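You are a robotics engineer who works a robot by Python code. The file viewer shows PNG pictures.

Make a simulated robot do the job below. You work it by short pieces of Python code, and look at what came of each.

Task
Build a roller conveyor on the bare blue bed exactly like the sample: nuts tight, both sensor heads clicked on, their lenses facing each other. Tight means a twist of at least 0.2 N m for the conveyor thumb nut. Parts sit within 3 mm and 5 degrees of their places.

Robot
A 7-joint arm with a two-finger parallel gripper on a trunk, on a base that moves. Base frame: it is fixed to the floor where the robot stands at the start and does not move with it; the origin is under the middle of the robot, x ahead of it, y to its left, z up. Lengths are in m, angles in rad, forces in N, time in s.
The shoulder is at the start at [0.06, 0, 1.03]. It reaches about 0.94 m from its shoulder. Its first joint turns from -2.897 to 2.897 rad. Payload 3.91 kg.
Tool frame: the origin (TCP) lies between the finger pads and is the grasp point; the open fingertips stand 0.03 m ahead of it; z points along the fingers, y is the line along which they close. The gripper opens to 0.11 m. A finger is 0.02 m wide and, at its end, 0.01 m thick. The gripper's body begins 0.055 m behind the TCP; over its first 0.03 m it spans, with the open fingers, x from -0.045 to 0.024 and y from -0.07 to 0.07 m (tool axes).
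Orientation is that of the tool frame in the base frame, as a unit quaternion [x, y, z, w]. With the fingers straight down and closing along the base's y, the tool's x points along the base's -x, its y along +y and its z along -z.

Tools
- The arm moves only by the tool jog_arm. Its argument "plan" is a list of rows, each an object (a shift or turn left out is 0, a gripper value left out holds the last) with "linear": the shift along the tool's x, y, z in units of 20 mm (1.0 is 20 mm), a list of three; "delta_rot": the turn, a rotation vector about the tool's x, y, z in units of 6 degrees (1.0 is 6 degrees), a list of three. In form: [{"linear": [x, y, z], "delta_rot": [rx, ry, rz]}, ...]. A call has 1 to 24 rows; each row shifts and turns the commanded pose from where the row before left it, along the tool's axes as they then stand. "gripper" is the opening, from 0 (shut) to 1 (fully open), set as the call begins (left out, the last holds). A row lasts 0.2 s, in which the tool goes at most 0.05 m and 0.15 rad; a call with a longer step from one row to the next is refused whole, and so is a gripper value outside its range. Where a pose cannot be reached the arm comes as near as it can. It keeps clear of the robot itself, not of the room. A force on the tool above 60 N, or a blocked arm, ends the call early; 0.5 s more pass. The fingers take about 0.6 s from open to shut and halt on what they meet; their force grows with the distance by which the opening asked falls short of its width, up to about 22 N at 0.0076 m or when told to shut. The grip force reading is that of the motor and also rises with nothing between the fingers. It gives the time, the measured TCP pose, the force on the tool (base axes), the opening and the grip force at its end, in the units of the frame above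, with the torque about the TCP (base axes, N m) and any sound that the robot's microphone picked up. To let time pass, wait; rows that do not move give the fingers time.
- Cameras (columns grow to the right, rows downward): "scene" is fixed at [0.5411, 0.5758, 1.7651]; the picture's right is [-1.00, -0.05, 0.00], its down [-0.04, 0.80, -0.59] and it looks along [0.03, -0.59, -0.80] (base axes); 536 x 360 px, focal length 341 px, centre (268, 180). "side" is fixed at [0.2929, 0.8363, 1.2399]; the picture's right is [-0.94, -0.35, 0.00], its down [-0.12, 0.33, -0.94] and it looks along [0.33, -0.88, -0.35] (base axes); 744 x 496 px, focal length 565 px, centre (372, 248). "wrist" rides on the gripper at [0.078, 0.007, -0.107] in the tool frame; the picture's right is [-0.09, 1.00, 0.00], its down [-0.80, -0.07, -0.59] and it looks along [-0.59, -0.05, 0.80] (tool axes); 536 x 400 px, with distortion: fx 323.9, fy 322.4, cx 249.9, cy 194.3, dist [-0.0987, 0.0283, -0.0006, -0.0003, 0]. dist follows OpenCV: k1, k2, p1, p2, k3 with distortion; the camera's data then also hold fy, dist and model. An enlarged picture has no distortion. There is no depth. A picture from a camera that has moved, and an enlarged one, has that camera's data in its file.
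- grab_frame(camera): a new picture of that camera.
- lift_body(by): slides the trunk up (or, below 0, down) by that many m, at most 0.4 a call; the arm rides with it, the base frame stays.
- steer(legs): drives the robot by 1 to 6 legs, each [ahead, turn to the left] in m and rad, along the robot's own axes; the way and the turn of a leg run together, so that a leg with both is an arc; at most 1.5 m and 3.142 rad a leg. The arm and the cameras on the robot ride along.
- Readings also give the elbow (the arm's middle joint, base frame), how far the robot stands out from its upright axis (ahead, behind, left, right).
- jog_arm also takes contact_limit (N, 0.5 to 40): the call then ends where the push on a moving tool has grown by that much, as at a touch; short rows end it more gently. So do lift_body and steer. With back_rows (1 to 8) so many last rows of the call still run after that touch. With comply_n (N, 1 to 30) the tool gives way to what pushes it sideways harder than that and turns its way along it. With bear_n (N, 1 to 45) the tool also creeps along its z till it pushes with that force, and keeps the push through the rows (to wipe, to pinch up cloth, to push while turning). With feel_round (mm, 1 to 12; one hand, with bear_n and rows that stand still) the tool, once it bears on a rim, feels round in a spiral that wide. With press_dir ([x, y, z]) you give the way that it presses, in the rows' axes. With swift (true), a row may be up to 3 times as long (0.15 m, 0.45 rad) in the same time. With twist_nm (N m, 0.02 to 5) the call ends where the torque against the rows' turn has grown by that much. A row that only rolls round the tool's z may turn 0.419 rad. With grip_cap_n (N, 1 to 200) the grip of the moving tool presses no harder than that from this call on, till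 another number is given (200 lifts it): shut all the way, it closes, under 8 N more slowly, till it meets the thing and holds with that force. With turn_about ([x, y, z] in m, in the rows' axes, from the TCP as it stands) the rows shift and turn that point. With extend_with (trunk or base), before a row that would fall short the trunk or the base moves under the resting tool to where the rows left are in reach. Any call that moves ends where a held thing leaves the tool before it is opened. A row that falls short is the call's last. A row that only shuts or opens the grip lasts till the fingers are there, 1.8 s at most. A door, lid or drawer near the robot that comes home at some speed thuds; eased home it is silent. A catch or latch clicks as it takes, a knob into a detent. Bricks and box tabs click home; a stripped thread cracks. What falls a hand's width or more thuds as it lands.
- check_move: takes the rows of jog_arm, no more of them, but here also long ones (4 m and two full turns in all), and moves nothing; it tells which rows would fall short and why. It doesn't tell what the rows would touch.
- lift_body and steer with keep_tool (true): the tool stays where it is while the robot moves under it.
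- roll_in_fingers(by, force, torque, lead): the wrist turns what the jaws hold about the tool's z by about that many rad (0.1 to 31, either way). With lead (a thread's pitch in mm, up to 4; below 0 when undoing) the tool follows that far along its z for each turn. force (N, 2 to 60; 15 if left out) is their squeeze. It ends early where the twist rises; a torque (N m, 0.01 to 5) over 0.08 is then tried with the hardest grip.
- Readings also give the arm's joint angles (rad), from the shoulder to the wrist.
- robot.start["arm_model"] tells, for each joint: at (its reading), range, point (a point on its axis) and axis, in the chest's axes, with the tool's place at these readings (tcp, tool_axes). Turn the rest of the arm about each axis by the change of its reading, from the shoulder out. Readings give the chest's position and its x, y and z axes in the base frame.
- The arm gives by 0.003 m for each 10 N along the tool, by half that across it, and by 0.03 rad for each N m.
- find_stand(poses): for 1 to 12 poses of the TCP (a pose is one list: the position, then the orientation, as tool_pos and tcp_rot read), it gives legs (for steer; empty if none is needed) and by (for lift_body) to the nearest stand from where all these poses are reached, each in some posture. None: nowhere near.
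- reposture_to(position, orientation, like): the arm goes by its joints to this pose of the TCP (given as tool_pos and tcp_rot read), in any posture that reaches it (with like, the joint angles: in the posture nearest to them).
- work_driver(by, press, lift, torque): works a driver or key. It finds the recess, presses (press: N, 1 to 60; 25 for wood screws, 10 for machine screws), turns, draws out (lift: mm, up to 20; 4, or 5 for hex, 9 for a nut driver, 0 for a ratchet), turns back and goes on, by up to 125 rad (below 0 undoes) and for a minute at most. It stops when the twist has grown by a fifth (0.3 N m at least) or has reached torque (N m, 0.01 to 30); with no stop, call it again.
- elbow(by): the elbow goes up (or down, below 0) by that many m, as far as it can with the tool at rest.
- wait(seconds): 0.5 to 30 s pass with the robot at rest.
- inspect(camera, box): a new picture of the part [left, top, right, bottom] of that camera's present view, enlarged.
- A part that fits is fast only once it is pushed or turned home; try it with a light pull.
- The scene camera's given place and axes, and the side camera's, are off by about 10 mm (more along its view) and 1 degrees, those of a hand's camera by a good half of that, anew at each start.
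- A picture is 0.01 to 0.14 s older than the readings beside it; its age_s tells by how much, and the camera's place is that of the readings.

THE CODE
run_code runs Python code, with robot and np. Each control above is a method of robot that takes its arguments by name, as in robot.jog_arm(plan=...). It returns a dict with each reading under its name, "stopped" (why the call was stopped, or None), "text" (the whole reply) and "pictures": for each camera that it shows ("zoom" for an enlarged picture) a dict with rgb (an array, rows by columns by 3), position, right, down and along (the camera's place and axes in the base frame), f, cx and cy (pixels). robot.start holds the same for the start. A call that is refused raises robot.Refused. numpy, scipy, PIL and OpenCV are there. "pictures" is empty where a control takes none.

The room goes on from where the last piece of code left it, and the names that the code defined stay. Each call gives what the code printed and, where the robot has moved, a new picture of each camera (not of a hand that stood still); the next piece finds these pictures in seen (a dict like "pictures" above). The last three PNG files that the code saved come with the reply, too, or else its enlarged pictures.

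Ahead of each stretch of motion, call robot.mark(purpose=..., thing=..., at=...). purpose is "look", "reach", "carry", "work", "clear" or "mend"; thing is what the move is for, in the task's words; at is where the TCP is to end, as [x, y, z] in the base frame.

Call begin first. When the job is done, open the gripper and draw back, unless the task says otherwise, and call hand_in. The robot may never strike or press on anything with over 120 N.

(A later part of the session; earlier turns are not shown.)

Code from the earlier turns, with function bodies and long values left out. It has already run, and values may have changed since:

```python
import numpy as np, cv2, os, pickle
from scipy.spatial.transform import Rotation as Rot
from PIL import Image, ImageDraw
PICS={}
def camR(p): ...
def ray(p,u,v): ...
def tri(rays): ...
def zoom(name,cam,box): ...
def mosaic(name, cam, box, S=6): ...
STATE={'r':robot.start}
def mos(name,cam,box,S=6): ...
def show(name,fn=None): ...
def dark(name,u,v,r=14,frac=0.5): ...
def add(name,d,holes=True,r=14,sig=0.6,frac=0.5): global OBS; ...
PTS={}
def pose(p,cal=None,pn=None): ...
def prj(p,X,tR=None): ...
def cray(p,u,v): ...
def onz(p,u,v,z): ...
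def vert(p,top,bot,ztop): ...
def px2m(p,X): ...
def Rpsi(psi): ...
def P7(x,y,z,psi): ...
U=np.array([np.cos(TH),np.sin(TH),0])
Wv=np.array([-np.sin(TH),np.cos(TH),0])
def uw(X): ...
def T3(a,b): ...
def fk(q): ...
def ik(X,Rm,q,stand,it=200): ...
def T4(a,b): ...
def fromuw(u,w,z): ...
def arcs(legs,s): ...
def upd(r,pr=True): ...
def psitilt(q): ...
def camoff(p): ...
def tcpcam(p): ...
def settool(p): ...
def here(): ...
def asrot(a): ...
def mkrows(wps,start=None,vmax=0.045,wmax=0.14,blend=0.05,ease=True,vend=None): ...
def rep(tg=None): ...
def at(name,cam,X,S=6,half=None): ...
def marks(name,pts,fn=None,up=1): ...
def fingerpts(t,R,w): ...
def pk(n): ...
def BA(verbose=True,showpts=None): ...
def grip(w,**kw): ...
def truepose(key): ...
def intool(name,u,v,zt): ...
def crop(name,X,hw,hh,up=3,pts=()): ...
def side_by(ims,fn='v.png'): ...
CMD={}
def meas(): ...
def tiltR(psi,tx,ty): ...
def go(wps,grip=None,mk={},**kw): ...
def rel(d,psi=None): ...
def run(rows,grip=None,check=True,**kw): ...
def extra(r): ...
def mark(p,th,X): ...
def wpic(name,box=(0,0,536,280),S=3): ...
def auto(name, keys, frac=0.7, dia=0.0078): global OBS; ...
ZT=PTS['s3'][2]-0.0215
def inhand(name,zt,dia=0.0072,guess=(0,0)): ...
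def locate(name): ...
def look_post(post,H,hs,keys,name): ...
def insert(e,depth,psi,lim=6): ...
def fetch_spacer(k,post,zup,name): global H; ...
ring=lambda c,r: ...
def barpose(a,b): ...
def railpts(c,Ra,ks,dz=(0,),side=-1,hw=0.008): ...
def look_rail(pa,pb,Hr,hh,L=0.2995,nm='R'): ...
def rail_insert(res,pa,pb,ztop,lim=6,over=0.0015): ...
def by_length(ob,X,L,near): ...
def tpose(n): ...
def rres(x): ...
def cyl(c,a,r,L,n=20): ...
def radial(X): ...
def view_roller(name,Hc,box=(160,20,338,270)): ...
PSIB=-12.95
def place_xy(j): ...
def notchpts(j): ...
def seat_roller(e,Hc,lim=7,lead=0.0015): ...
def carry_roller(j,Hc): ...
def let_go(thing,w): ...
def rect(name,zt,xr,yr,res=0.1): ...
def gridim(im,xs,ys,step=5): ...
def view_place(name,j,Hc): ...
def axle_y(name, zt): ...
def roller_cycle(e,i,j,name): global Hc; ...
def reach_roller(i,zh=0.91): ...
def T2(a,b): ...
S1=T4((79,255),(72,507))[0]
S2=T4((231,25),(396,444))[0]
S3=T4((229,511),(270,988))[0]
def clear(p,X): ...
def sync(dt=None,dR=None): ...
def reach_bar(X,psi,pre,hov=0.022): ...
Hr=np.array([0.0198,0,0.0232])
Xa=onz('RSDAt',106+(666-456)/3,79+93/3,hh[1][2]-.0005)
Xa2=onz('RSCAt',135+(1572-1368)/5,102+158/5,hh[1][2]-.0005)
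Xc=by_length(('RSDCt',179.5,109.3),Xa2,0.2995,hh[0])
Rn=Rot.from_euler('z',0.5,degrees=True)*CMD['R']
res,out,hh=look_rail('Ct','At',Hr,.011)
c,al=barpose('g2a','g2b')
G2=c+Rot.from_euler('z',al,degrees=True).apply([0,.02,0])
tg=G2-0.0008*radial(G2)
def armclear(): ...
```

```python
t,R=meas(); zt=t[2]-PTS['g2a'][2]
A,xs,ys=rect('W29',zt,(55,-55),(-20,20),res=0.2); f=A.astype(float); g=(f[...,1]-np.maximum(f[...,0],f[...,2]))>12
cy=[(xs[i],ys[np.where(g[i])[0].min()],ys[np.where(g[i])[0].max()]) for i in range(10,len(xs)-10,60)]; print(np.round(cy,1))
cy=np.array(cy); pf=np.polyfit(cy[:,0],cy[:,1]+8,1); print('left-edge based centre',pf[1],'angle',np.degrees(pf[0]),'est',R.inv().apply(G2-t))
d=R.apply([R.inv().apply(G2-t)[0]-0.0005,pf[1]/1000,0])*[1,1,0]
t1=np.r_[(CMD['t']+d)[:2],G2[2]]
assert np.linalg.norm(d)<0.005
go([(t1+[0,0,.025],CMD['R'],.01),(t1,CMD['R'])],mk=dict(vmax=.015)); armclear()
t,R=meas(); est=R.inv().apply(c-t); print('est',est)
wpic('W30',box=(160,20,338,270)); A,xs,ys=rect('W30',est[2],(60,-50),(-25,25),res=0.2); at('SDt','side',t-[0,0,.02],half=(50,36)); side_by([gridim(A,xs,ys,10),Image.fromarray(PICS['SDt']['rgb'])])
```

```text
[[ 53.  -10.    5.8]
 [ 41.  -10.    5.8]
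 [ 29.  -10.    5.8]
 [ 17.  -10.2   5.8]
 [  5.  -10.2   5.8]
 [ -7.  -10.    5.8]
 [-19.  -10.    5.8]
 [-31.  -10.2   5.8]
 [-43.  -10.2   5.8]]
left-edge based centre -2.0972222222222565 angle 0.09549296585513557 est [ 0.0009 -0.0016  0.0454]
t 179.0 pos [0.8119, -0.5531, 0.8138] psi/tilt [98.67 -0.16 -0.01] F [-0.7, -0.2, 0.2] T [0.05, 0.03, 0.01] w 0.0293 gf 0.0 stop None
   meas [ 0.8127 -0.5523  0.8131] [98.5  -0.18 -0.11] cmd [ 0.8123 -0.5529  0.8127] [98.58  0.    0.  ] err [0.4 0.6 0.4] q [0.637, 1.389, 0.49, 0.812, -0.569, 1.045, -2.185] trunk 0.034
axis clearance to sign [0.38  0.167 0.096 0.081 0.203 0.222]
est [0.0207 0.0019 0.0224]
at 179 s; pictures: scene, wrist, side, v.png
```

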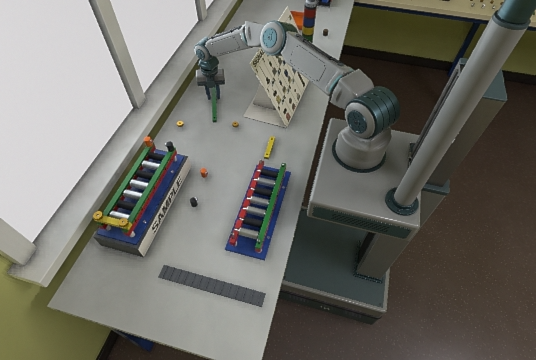

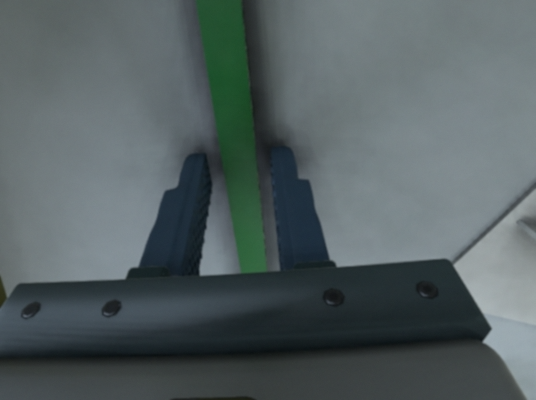

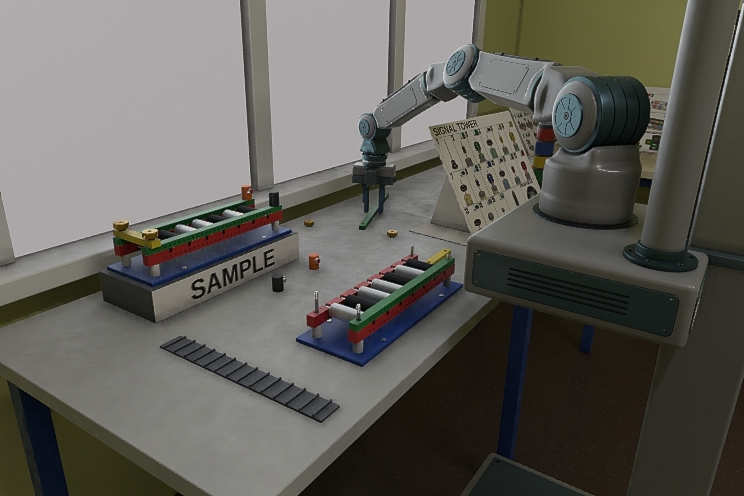

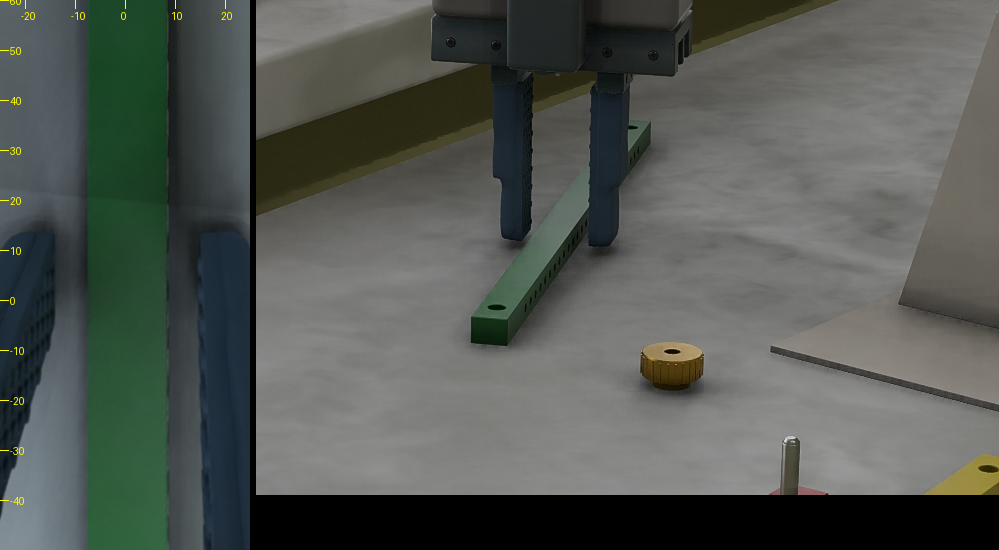

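```python
cb,alb=barpose('Dt','Bt'); PSR=alb+90+0.1
Hr=np.array([0.0202,0,0.0226])
tg=np.r_[cb[:2],PTS['Bt'][2]+0.009+0.011]-Rpsi(PSR).apply(Hr)-0.0015*U
wps=[(CMD['t']*[1,1,0]+[0,0,0.90],CMD['R'],.05),(fromuw(.82,-.11,.935),94,.1),(tg+[0,0,.035],PSR,.015),(tg,PSR)]
rows,path=mkrows(wps,start=(CMD['t'],CMD['R'])); R=CMD['R']; 
SS=np.array([a+(b-a)*s for a,b in zip(np.linspace(S1,S2,20),np.linspace(S3,S3+S2-S1,20)) for s in np.linspace(0,1,15)]+list(np.linspace(fromuw(.745,-.366,.785),fromuw(.69,-.36,.98),12))+list(np.linspace(fromuw(.73,-.6,.785),fromuw(.67,-.6,.98),12)))
for w_,p in zip(rows,path):
    R=R*Rot.from_rotvec(np.array(w_['delta_rot'])*np.radians(6))
    pts=np.array([p+R.apply(v) for v in [[x,0,.028] for x in np.linspace(-.145,.185,12)]+[[0,.055,-.07],[.1,0,-.12]]])
    print(uw(p),round(np.linalg.norm(pts[:,None]-SS[None],axis=2).min(),3),uw(pts[0]),end=' | ') if False else None
    dmin=np.linalg.norm(pts[:,None]-SS[None],axis=2).min(); assert dmin>0.05,(uw(p),dmin)
    f_=uw(pts[0]); assert not(f_[0]>0.84 and f_[1]>-0.01),f_
r=grip(0); assert 0.014<r['gripper_width']<0.018
mark('carry','green rail',[tg[0],tg[1],0.863])
go(wps)
res,out,hh=look_rail('Dt','Bt',Hr,.011)
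```

```text
t 179.6 pos [0.8121, -0.5531, 0.8136] psi/tilt [98.67 -0.16 -0.01] F [-0.7, 0.0, 0.1] T [-0.01, -0.02, -0.01] w 0.0155 gf 21.8 stop None
   >> mean force: [-0.27, 0.18, 0.24]
t 183.7 pos [0.6211, -0.0004, 0.9072] psi/tilt [77.18  0.    0.  ] F [-0.2, 0.1, -1.0] T [0.03, -0.02, -0.03] w 0.0155 gf 21.7 stop None
   meas [0.6216 0.0007 0.9068] [77.09 -0.05 -0.05] cmd [0.622  0.0005 0.9074] [77.14  0.    0.  ] err [-0.4  0.2 -0.6] q [-0.284, 0.559, 0.305, 2.323, -0.529, 0.323, -0.531] trunk 0.034
RSDDt pred 184.5 115.3 found 183.4 113.7 (7.9, 23.8) (107, 75, 3)
RSDBt pred 181.8 108.0 found 181.9 105.9 (13.2, 30.6) (107, 75, 3)
RSCDt pred 178.4 134.7 found 177.5 133.2 (10.1, 13.1) (133, 103, 5)
RSCBt pred 180.4 135.9 found 180.2 134.3 (13.9, 16.0) (137, 102, 5)
   RSDDt post-hole at model z [  0.75   1.1  -33.77]
   RSCDt post-hole at model z [  1.07   0.77 -33.77]
Dt post-hole [  1.1    0.55 -34.  ] dz model 0.23 [0.04 0.04]
   RSDBt post-hole at model z [  1.34   0.91 -19.25]
   RSCBt post-hole at model z [  1.77   0.7  -19.25]
Bt post-hole [  1.78   0.5  -19.53] dz model 0.28 [0.08 0.08]
at 184 s; pictures: scene, wrist, side, v.png
```

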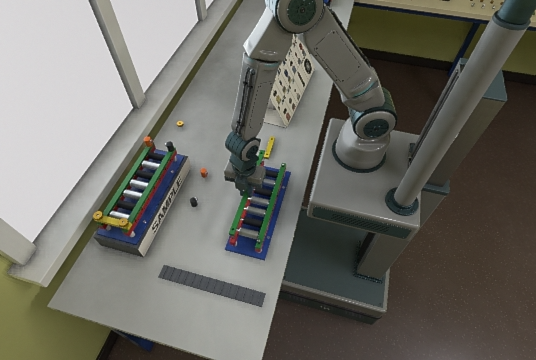

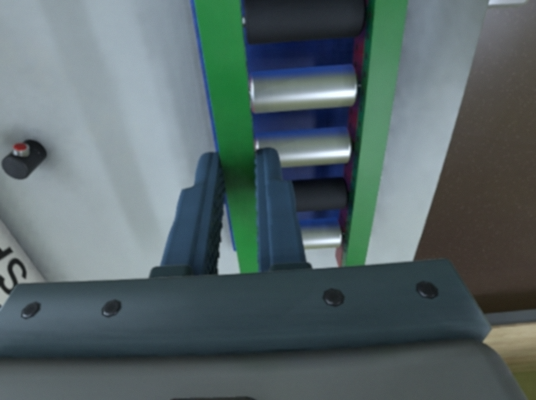

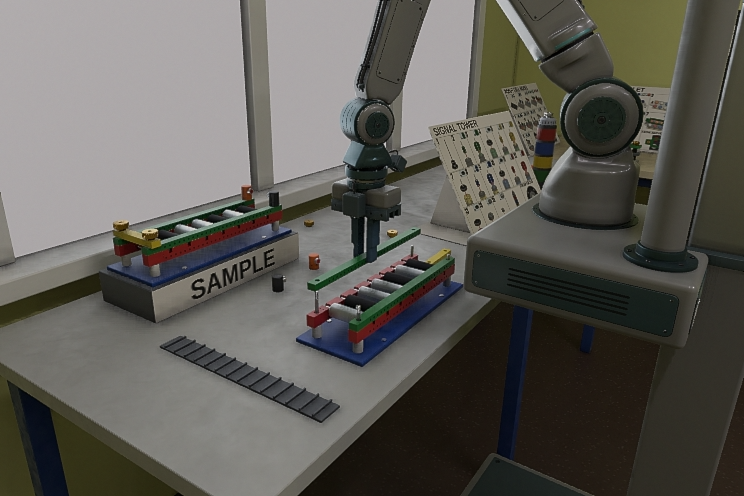

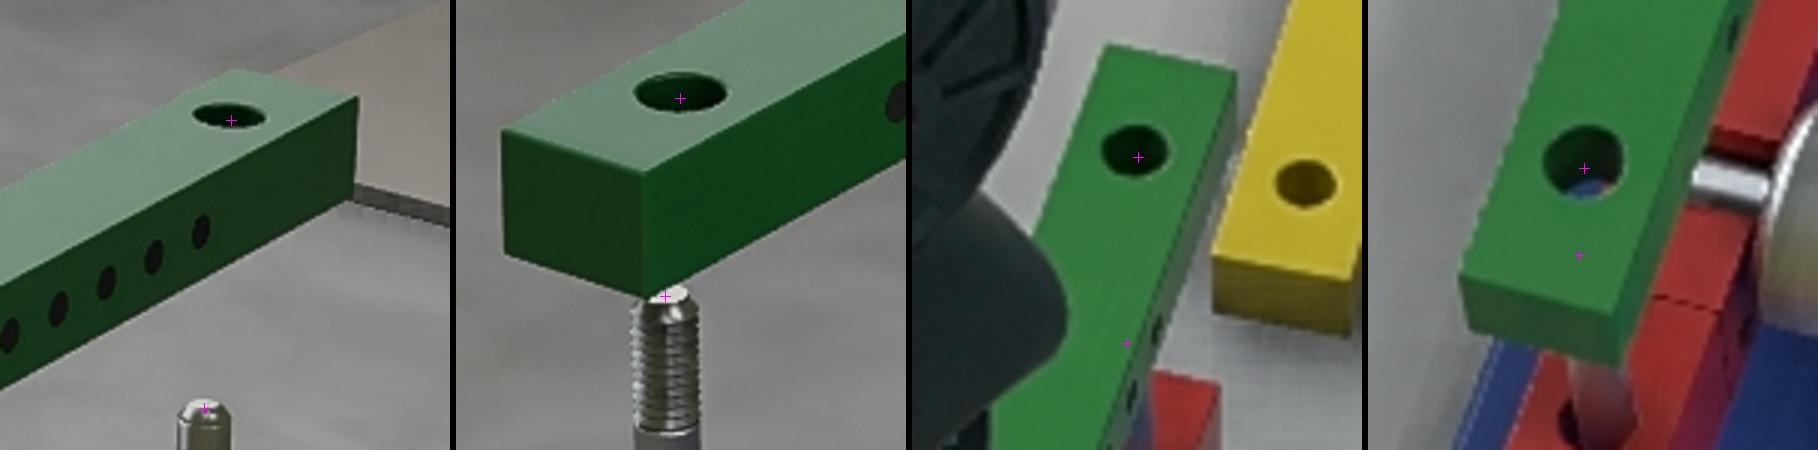

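```python
t0=CMD['t']+0.0012*U+0.0003*Wv; depth=(res['Dt'][2]+res['Bt'][2])/2-0.8400+0.0015
r=go([(t0-[0,0,.006],CMD['R'],0.001),(t0-[0,0,depth],CMD['R'])],mk=dict(vmax=0.005),contact_limit=6)
at('a','side',PTS['Bt']-[0,0,.04],half=(40,40)); at('b','side',PTS['Dt']-[0,0,.03],half=(40,40)); side_by([Image.fromarray(PICS[k]['rgb']) for k in 'ab'])
```

```text
t 186.4 pos [0.6224, -0.0002, 0.8619] psi/tilt [77.25  0.    0.  ] F [0.7, -0.4, -0.9] T [0.0, 0.0, 0.0] w 0.0155 gf 22.3 stop None
   meas [ 0.6223 -0.0001  0.8628] [77.23  0.02 -0.08] cmd [0.6232 0.0005 0.8614] [77.14  0.    0.  ] err [-0.9 -0.6  1.4] q [-0.389, 0.674, 0.183, 2.304, -0.592, 0.206, -0.469] trunk 0.034
at 186 s; pictures: scene, wrist, side, v.png
```

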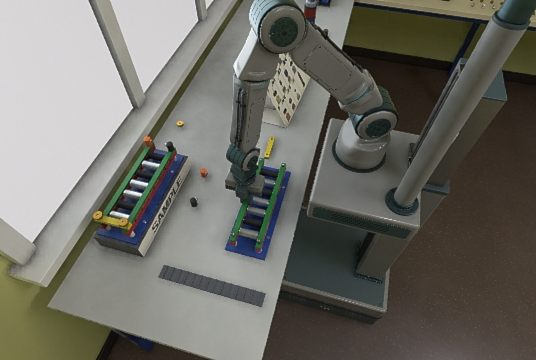

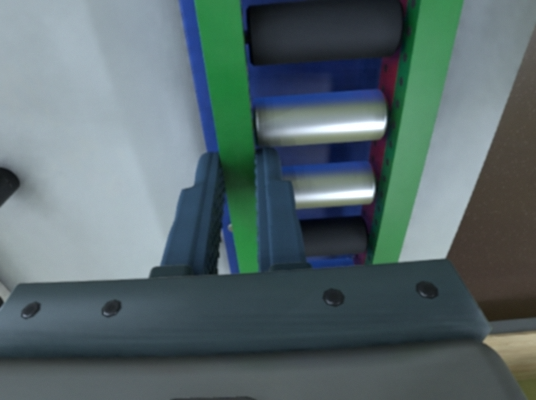

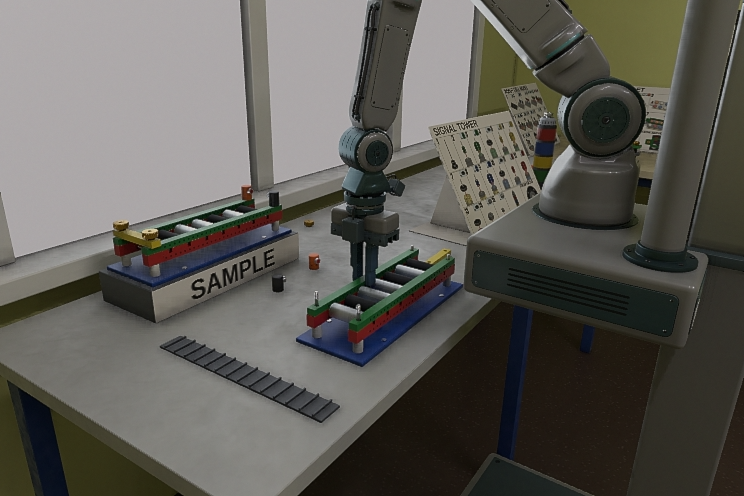

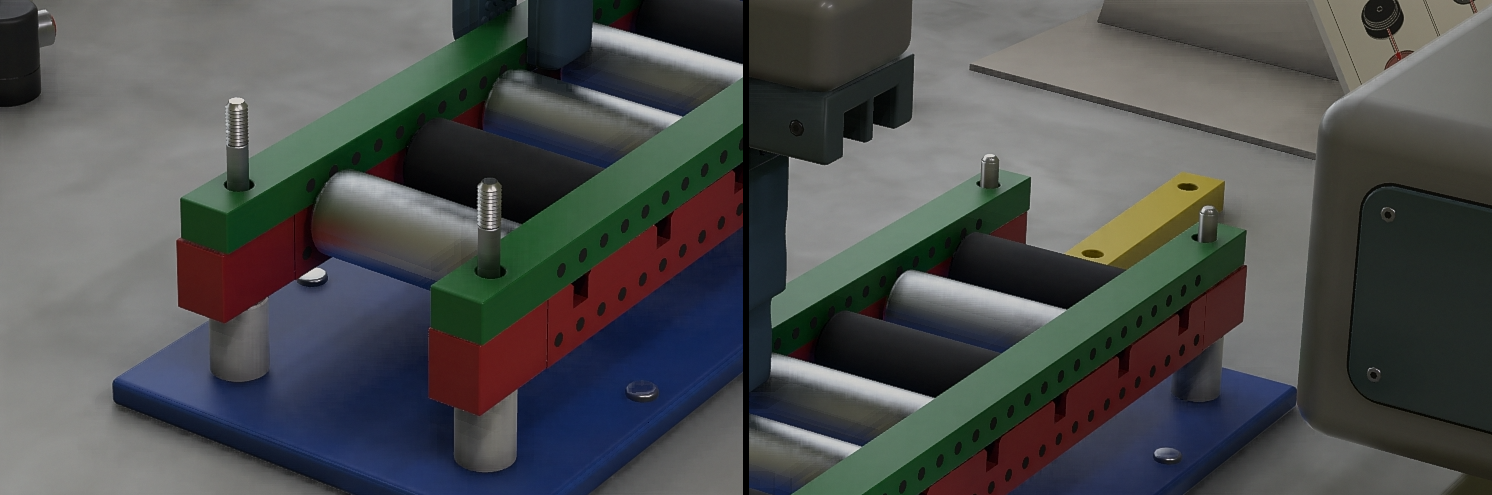

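```python
let_go('green rail',0.030)
c,al=barpose('ya','yb'); Y=np.r_[c[:2],ZT+0.033]
mark('reach','yellow bar',Y)
reach_bar(Y,al+90,[(CMD['t']*[1,1,0]+[0,0,.915],CMD['R'],.03),(Y*[1,1,0]+[0,0,.915],al+90,.035)])
wpic('W31',box=(160,20,338,270)); t,R=meas(); est=R.inv().apply(c-t); print('est',est)
A,xs,ys=rect('W31',est[2],(60,-60),(-25,25),res=0.2); side_by([gridim(A,xs,ys,10)])
```

```text
t 187.0 pos [0.6227, -0.0, 0.8617] psi/tilt [77.25  0.    0.  ] F [0.8, 0.0, 0.8] T [0.0, 0.02, 0.01] w 0.0305 gf 0.0 stop None
   >> mean force: [0.28, -0.22, -0.53]
t 189.7 pos [0.5574, -0.2816, 0.8362] psi/tilt [79.29 -0.02 -0.16] F [-0.8, 0.7, -0.7] T [0.05, 0.0, 0.0] w 0.0305 gf 0.0 stop None
   meas [ 0.5584 -0.2809  0.8356] [79.26  0.03 -0.22] cmd [ 0.5594 -0.2794  0.8347] [79.09  0.    0.  ] err [-1.  -1.5  0.9] q [0.33, 0.726, 0.026, 2.396, -0.817, 0.026, -1.11] trunk 0.034
corr [0.8494 1.7464] 0.8834486083819648
t 190.7 pos [0.5597, -0.2783, 0.8139] psi/tilt [79.2  -0.1  -0.23] F [-0.5, -0.3, -0.3] T [-0.01, -0.01, -0.03] w 0.0305 gf 0.1 stop None
   meas [ 0.5599 -0.2779  0.8132] [79.07 -0.1  -0.23] cmd [ 0.5606 -0.2779  0.8121] [79.09  0.    0.  ] err [-0.8  0.   1.1] q [0.248, 0.798, -0.051, 2.374, -0.803, -0.045, -1.096] trunk 0.034
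est [ 0.0023 -0.0011  0.0226]
at 191 s; pictures: scene, wrist, side, v.png
```

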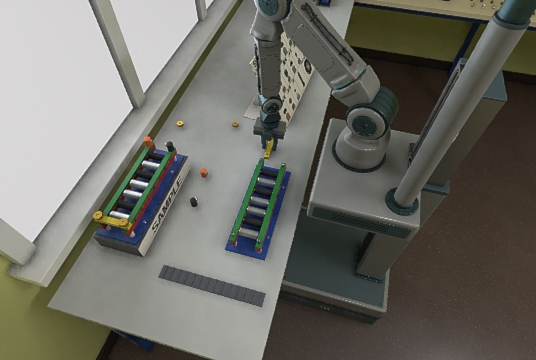

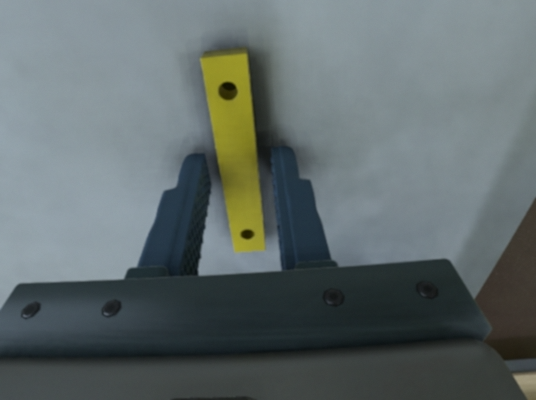

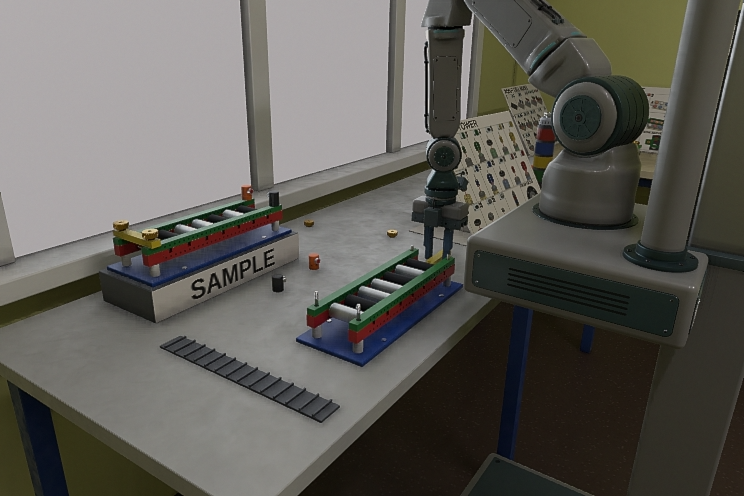

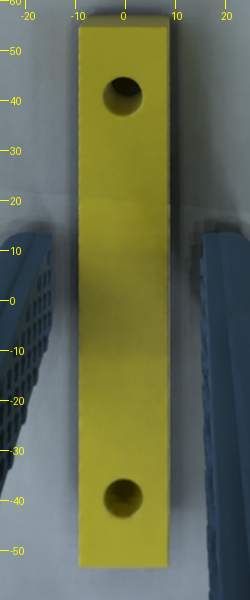

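```python
r=grip(0); assert 0.015<r['gripper_width']<0.020
Hy=np.array([0.0011,0,0.0220]); cb=(PTS['At']+PTS['Bt'])/2
tg=np.r_[cb[:2],PTS['At'][2]+0.008+0.011]-Rpsi(PSIB).apply(Hy)
mark('carry','yellow bar',[tg[0],tg[1],0.873])
go([(CMD['t']*[1,1,0]+[0,0,0.915],CMD['R'],.04),(fromuw(.60,.06,.935),33,.1),(tg+[0,0,.03],PSIB,.015),(tg,PSIB)])
res,out,hh=look_rail('At','Bt',Hy,.011,L=0.0798)
wpic('W32',box=(160,20,338,270)); t,R=meas(); zt=t[2]-PTS['At'][2]
A,xs,ys=rect('W32',zt,(60,20),(-20,20),res=0.1); B,xb,yb=rect('W32',Hy[2],(60,20),(-20,20),res=0.1); side_by([gridim(A,xs,ys),gridim(B,xb,yb)],'v2.png')
```

```text
t 191.3 pos [0.5597, -0.2783, 0.8141] psi/tilt [79.2  -0.1  -0.23] F [0.7, 0.9, 0.2] T [0.01, 0.01, 0.02] w 0.017 gf 21.7 stop None
   >> mean force: [0.1, -0.43, 0.2]
t 195.1 pos [0.6152, 0.1337, 0.9055] psi/tilt [-12.97  -0.13  -0.1 ] F [0.2, 0.2, -0.4] T [0.01, -0.03, 0.03] w 0.017 gf 22.0 stop None
   meas [0.6165 0.1336 0.905 ] [-13.09  -0.17  -0.09] cmd [0.6147 0.1351 0.9058] [-12.95   0.     0.  ] err [ 1.8 -1.5 -0.8] q [-0.873, 0.613, -0.005, 2.136, 0.01, 0.394, 0.852] trunk 0.034
RSDAt pred 180.1 105.5 found 181.3 105.3 (13.9, 32.1) (104, 74, 3)
RSDBt pred 178.6 106.7 found 179.2 105.0 (12.7, 30.5) (104, 74, 3)
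RSCAt pred 181.7 137.1 found 182.2 136.8 (14.6, 15.9) (137, 103, 5)
RSCBt pred 179.4 138.7 found 179.4 138.7 None (136, 105, 5)
   RSDAt post-hole at model z [ -1.82   1.25 -18.26]
   RSCAt post-hole at model z [ -1.81   1.24 -18.26]
At post-hole [ -1.81   1.23 -18.27] dz model 0.01 [0. 0.]
   RSDBt post-hole at model z [ -2.56   2.16 -18.06]
at 195 s; pictures: scene, wrist, side, v.png, v2.png
```

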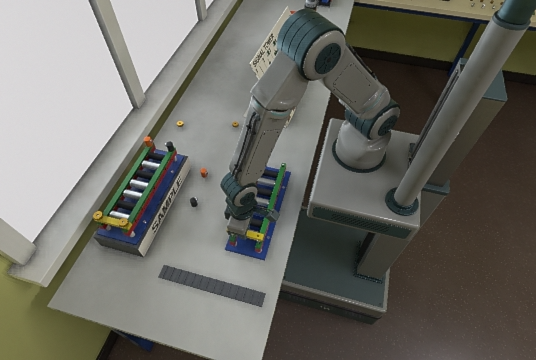

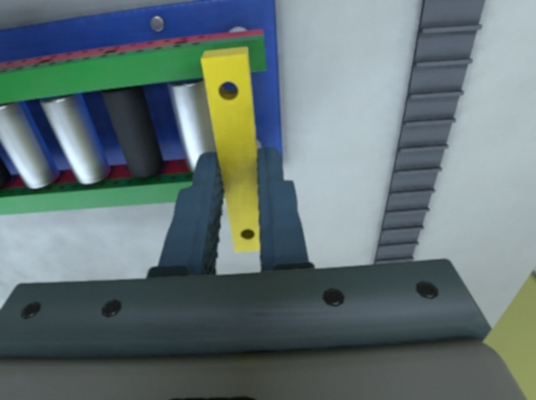

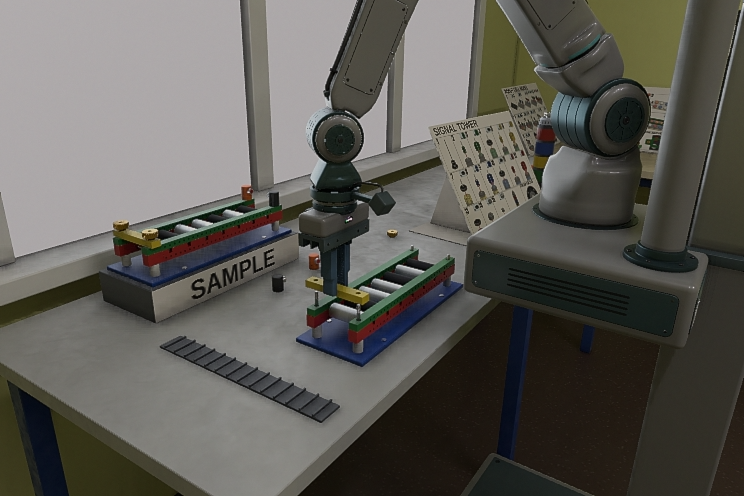

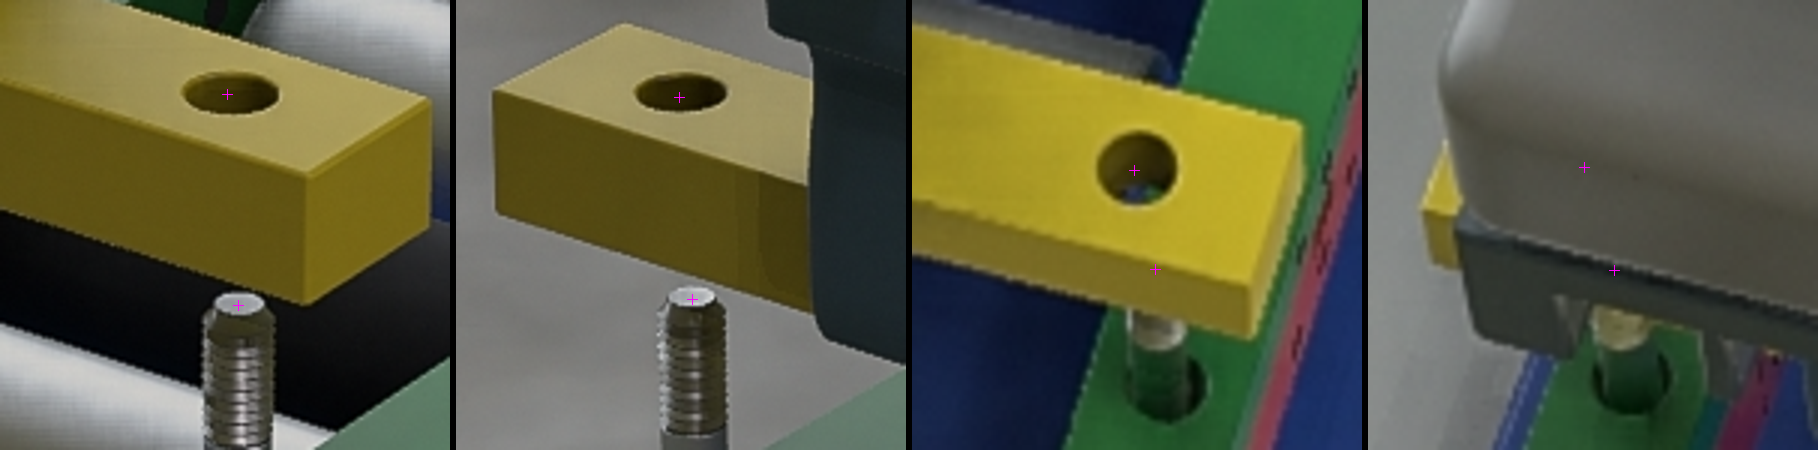

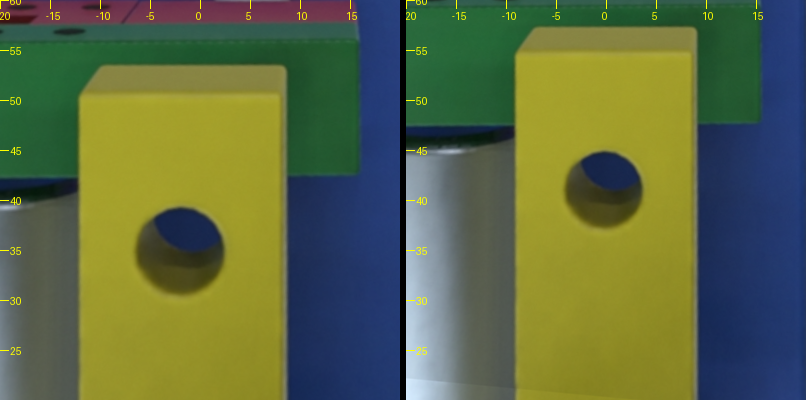

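```python
t0=CMD['t']-0.0016*U+0.0010*Wv; depth=res['At'][2]-0.8510+0.0015
r=go([(t0-[0,0,.005],CMD['R'],0.001),(t0-[0,0,depth],CMD['R'])],mk=dict(vmax=0.005),contact_limit=6)
at('a','side',cb-[0,0,.02],half=(50,36)); show('a')
```

```text
t 197.5 pos [0.6134, 0.1346, 0.8748] psi/tilt [-12.86  -0.13  -0.1 ] F [0.4, 0.2, 2.0] T [-0.01, -0.04, 0.03] w 0.017 gf 21.8 stop stopped in row 9: the force on the tool changed by as much as was asked; the commanded pose now lies on the row's line, as far along as the tool got
   meas [0.6142 0.1345 0.8743] [-13.01  -0.14  -0.07] cmd [0.6134 0.1364 0.8743] [-12.95   0.     0.  ] err [ 0.8 -1.9  0. ] q [-0.876, 0.689, -0.005, 2.129, 0.012, 0.326, 0.853] trunk 0.034
at 198 s; pictures: scene, wrist, side, a.png
```

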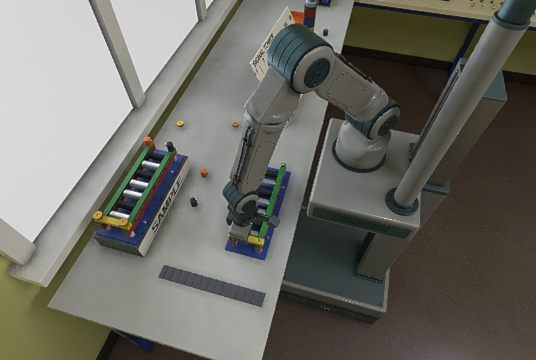

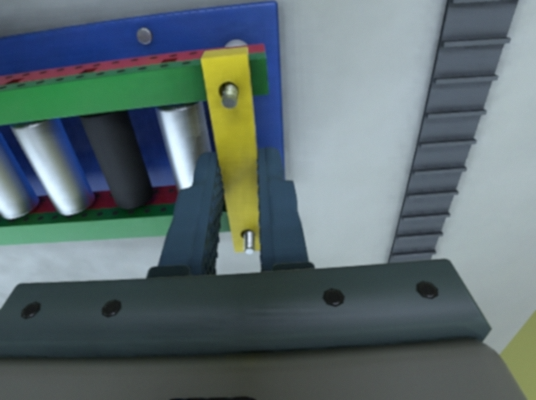

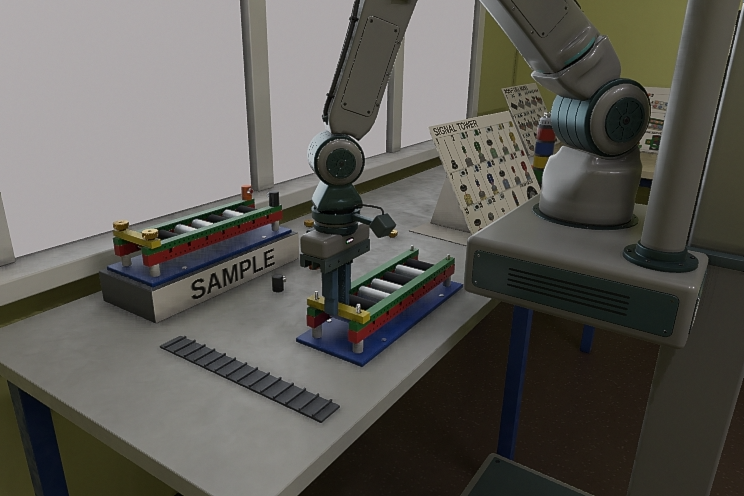

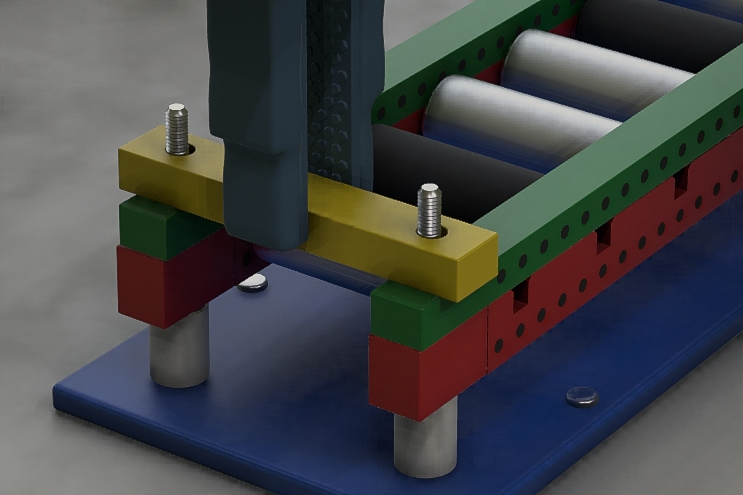

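```python
let_go('yellow bar',0.030)
CMD['t']=CMD['t']+[0.0004,-0.0012,0]
AXO=np.array([-0.001,0,0])
def hover_part(k,zg,psi,pre,name,grip_,hov=0.028):
    X=np.r_[PTS[k][:2],zg]-Rpsi(psi).apply(AXO)-0.0008*radial(PTS[k])
    go(pre(X)+[(X+[0,0,hov+.025],psi,.015),(X+[0,0,hov],psi)],grip=grip_)
    return see_hole(k,name)
def see_hole(k,name):
    q=wpic(name,box=(183,90,317,240),S=4); t,R=meas(); u,v=prj(q,PTS[k]+q['tool_pos']-t)
    a,b,e=dark(name,u,v,42,0.5); a,b,e=dark(name,a,b,42,0.5); Hh=intool(name,a,b,t[2]-PTS[k][2]); print('hole in tool',Hh*1000,e); 
    im=Image.fromarray(q['rgb']); d=ImageDraw.Draw(im); d.line([a-5,b,a+5,b],fill=(255,0,255)); d.line([a,b-5,a,b+5],fill=(255,0,255)); im.save('h.png')
    return Hh,e
ZN=ZT+0.034
mark('reach','thumb nut',np.r_[PTS['n1'][:2],ZN])
Hh,e=hover_part('n1',ZN,PSIB,lambda X:[(CMD['t']*[1,1,0]+[0,0,.93],CMD['R'],.025),(fromuw(.80,-.08,.93),PSIB,.1)],'W33',0.042); armclear()
```

```text
t 198.1 pos [0.6134, 0.1347, 0.8746] psi/tilt [-12.86  -0.24  -0.09] F [-0.3, 0.2, 0.3] T [0.02, -0.02, -0.03] w 0.03 gf 0.0 stop None
   >> mean force: [-0.1, 0.02, 0.48]
t 202.1 pos [0.9221, -0.3836, 0.8428] psi/tilt [-12.86  -0.35  -0.08] F [0.2, 0.3, -0.1] T [0.02, -0.03, 0.02] w 0.0421 gf 0.1 stop None
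   meas [ 0.9228 -0.3845  0.8425] [-12.94  -0.3   -0.04] cmd [ 0.9226 -0.3852  0.8417] [-12.95   0.     0.  ] err [0.3 0.8 0.7] q [0.178, 1.316, 0.04, 0.777, -0.047, 1.052, -0.152] trunk 0.034
hole in tool [-2.2961 -0.0962 49.5152] (43.3, 49.2)
axis clearance to sign [0.392 0.228 0.201 0.2   0.29  0.297]
at 202 s; pictures: scene, wrist, side, h.png
```

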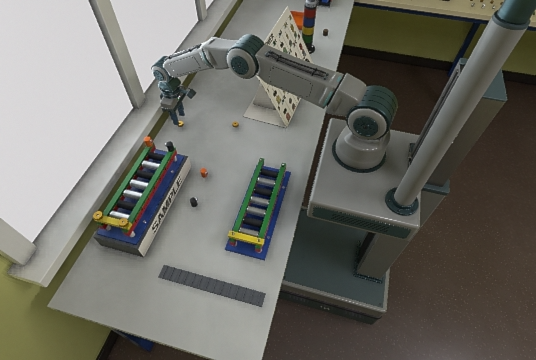

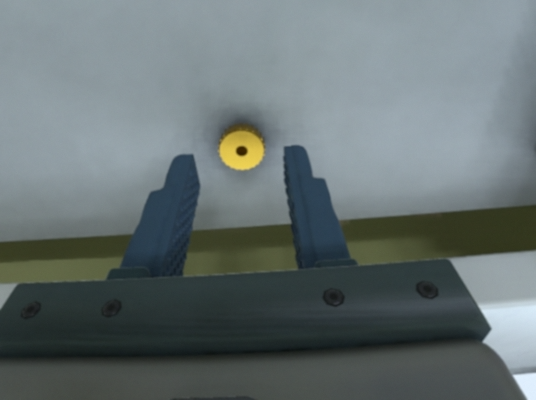

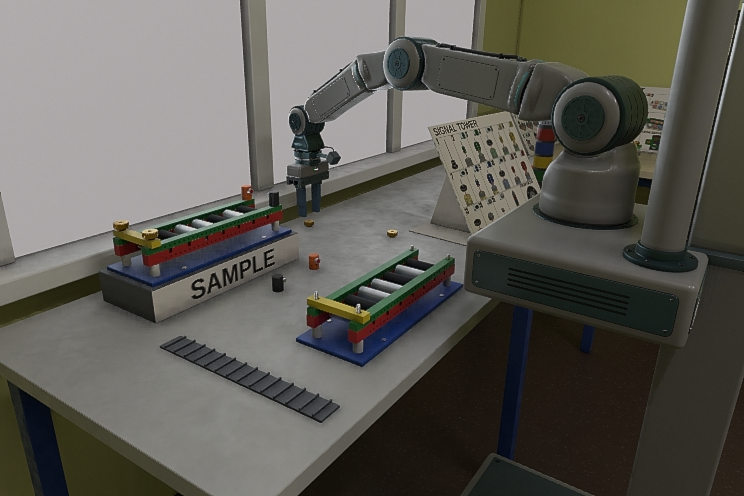

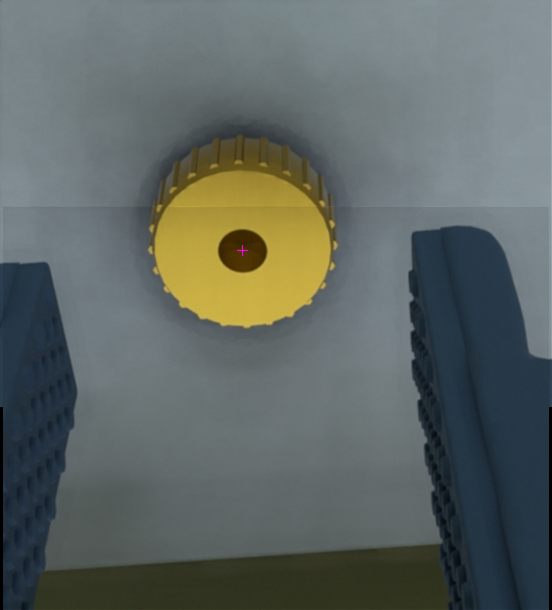

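```python
def down_on(Hh,zg,hov=0.028):
    t,R=meas(); d=R.apply((Hh-AXO)*[1,1,0])*[1,1,0]-0.0002*radial(t); dz=t[2]-CMD['t'][2]
    t1=np.r_[(CMD['t']+d)[:2],zg-0.7*dz]
    return go([(t1+[0,0,hov-.012],CMD['R'],.004),(t1,CMD['R'])],mk=dict(vmax=.012))
down_on(Hh,ZN)
Hh,e=see_hole('n1','W34')
assert np.linalg.norm((Hh-AXO)[:2])<0.0016
r=grip(0); assert 0.022<r['gripper_width']<0.029
Hn,e=see_hole('n1','W35')
NH=PTS['n1'][2]-ZT; print('nut height',NH)
def carry_nut(post,Hn,pre):
    tg=PTS[post]+[0,0,.007+NH]-Rpsi(PSIB).apply(Hn)-0.0005*radial(PTS[post])
    mark('carry','thumb nut',tg-[0,0,.008])
    return go(pre+[(tg+[0,0,.03],PSIB,.015),(tg,PSIB)])
carry_nut('Bt',Hn,[(CMD['t']*[1,1,0]-0.01*U+[0,0,.88],CMD['R'],.04),(fromuw(.79,-.05,.935),PSIB,.1)])
```

```text
t 203.4 pos [0.9239, -0.3856, 0.8153] psi/tilt [-12.86  -0.24  -0.09] F [0.0, 0.8, -0.4] T [0.02, 0.02, -0.01] w 0.0421 gf 0.1 stop None
   meas [ 0.9246 -0.3856  0.8142] [-13.05  -0.29  -0.07] cmd [ 0.9236 -0.3855  0.8132] [-12.95   0.     0.  ] err [ 1.  -0.1  1. ] q [0.178, 1.381, 0.04, 0.724, -0.047, 1.04, -0.154] trunk 0.034
hole in tool [-0.2024  0.7068 21.2608] (47.3, 56.7)
t 204.0 pos [0.9225, -0.3849, 0.8152] psi/tilt [-12.86  -0.24  -0.09] F [0.1, -0.1, 0.2] T [-0.04, 0.05, 0.01] w 0.0241 gf 22.0 stop None
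   >> mean force: [-0.26, -0.14, 0.46]
hole in tool [-0.4355 -0.0513 21.4694] (47.4, 56.8)
nut height 0.013224410659043895
t 208.1 pos [0.6503, 0.128, 0.909] psi/tilt [-12.86  -0.24  -0.09] F [-0.3, -0.4, -0.6] T [-0.02, 0.0, 0.03] w 0.0241 gf 21.9 stop None
   meas [0.651  0.1277 0.9081] [-13.01  -0.25  -0.04] cmd [0.6517 0.1263 0.9065] [-12.95   0.     0.  ] err [-0.7  1.5  1.6] q [-0.81, 0.641, 0.0, 2.051, 0.002, 0.454, 0.801] trunk 0.034
at 208 s; pictures: scene, wrist, side, h.png
```

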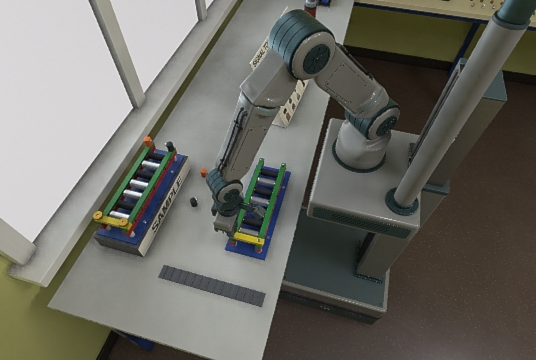

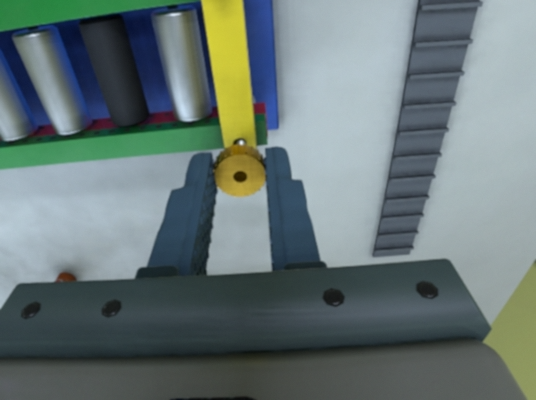

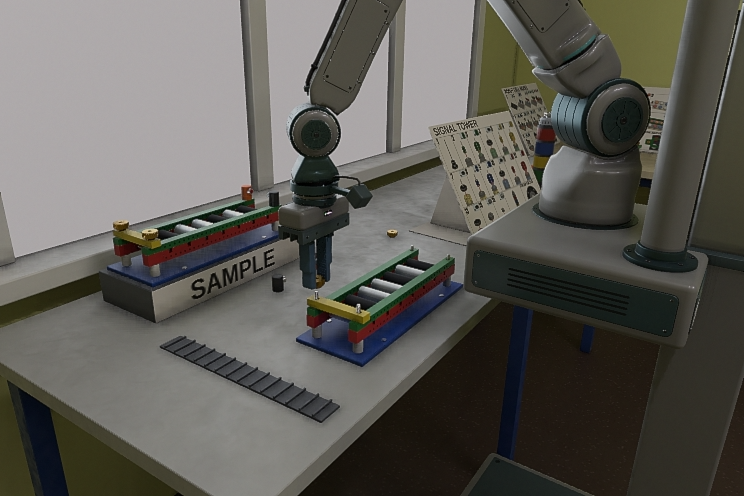

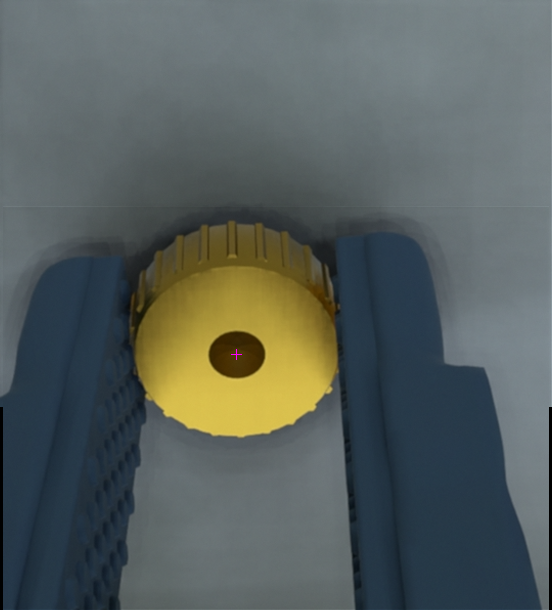

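```python
def look_nut(post,Hn,name,h=0.014,rr=0.0073):
    q=wpic(name,box=(183,90,317,240),S=4); t,R=meas(); bot=t+R.apply(Hn+[0,0,h]); print('post - part (u,w,z) mm',(uw(PTS[post]-bot)*1000).round(2))
    at('SDt','side',PTS[post]+[0,0,.01],half=(30,25))
    a,inf=crop('SDt',PTS[post]+[0,0,.006],70,70,5,ring(bot,rr)+[PTS[post],PTS[post]+[0,0,.008]]); print(inf, 'mm/px',px2m('SDt',bot)*1000/5)
    zt=t[2]-PTS[post][2]
    A,xs,ys=rect(name,zt+0.008,(22,-8),(-12,12),res=0.05); B,xb,yb=rect(name,Hn[2],(22,-8),(-12,12),res=0.05)
    side_by([a,gridim(A,xs,ys,2),gridim(B,xb,yb,2)]); return bot
bot=look_nut('Bt',Hn,'W36')
```

```text
post - part (u,w,z) mm [ 1.49 -0.85 -7.86]
(112, 94, 5) mm/px 0.051522818541369496
at 208 s; pictures: v.png
```

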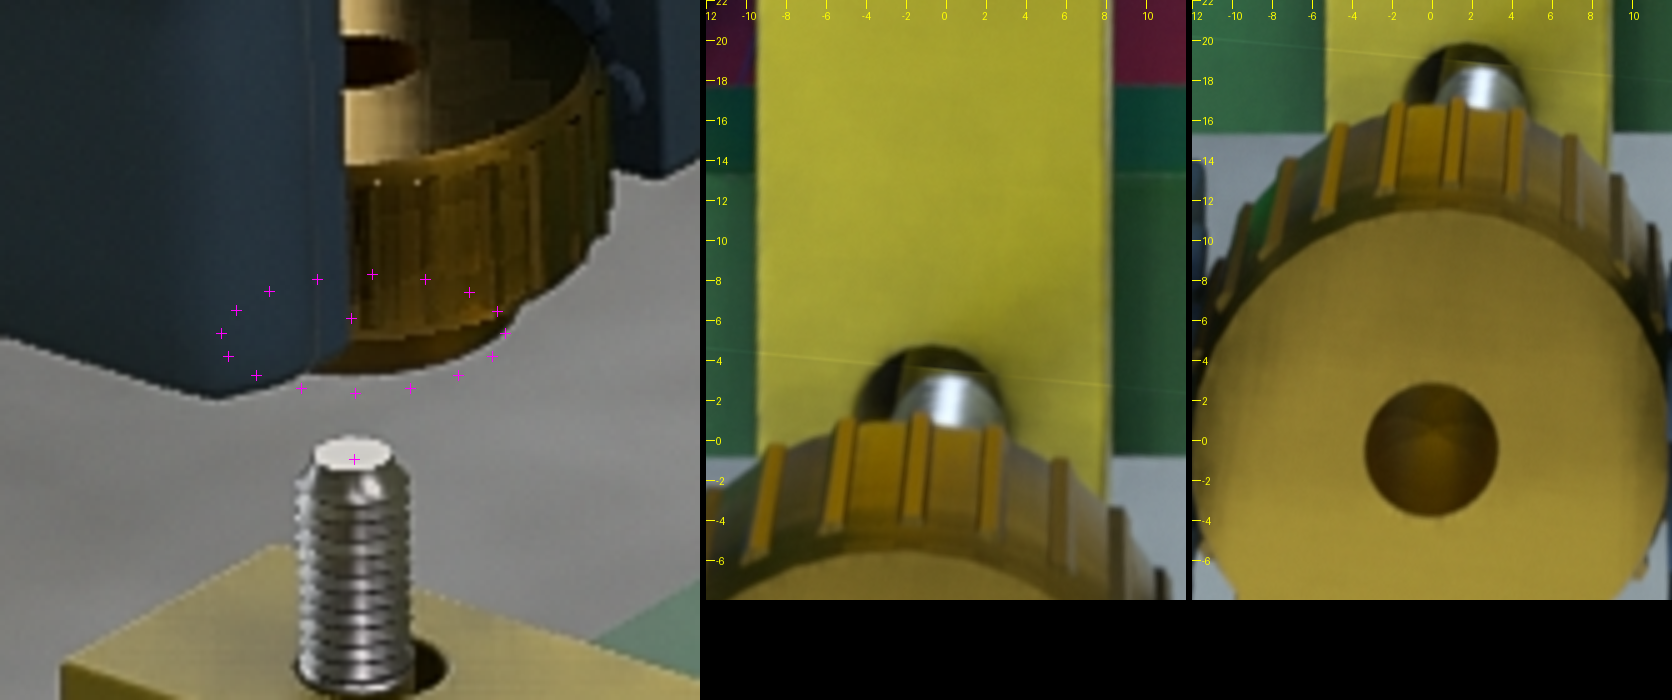

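```python
t0=CMD['t']+0.0012*U
r=go([(t0-[0,0,.005],CMD['R'],0.001),(t0-[0,0,.015],CMD['R'])],mk=dict(vmax=0.003),contact_limit=4)
bot=look_nut('Bt',Hn,'W37',h=0.0132)
```

```text
t 210.0 pos [0.6525, 0.1272, 0.8931] psi/tilt [-12.86  -0.23   0.03] F [-0.5, 2.4, 0.2] T [0.12, 0.0, 0.0] w 0.0241 gf 22.1 stop None
   meas [0.6532 0.127  0.8921] [-12.95  -0.23   0.13] cmd [0.6529 0.126  0.8915] [-12.95   0.     0.  ] err [0.3 1.  0.6] q [-0.801, 0.677, 0.003, 2.046, 0.003, 0.419, 0.794] trunk 0.034
post - part (u,w,z) mm [-0.81 -0.74  7.34]
(112, 94, 5) mm/px 0.0519134569576933
at 210 s; pictures: scene, wrist, side, v.png
```

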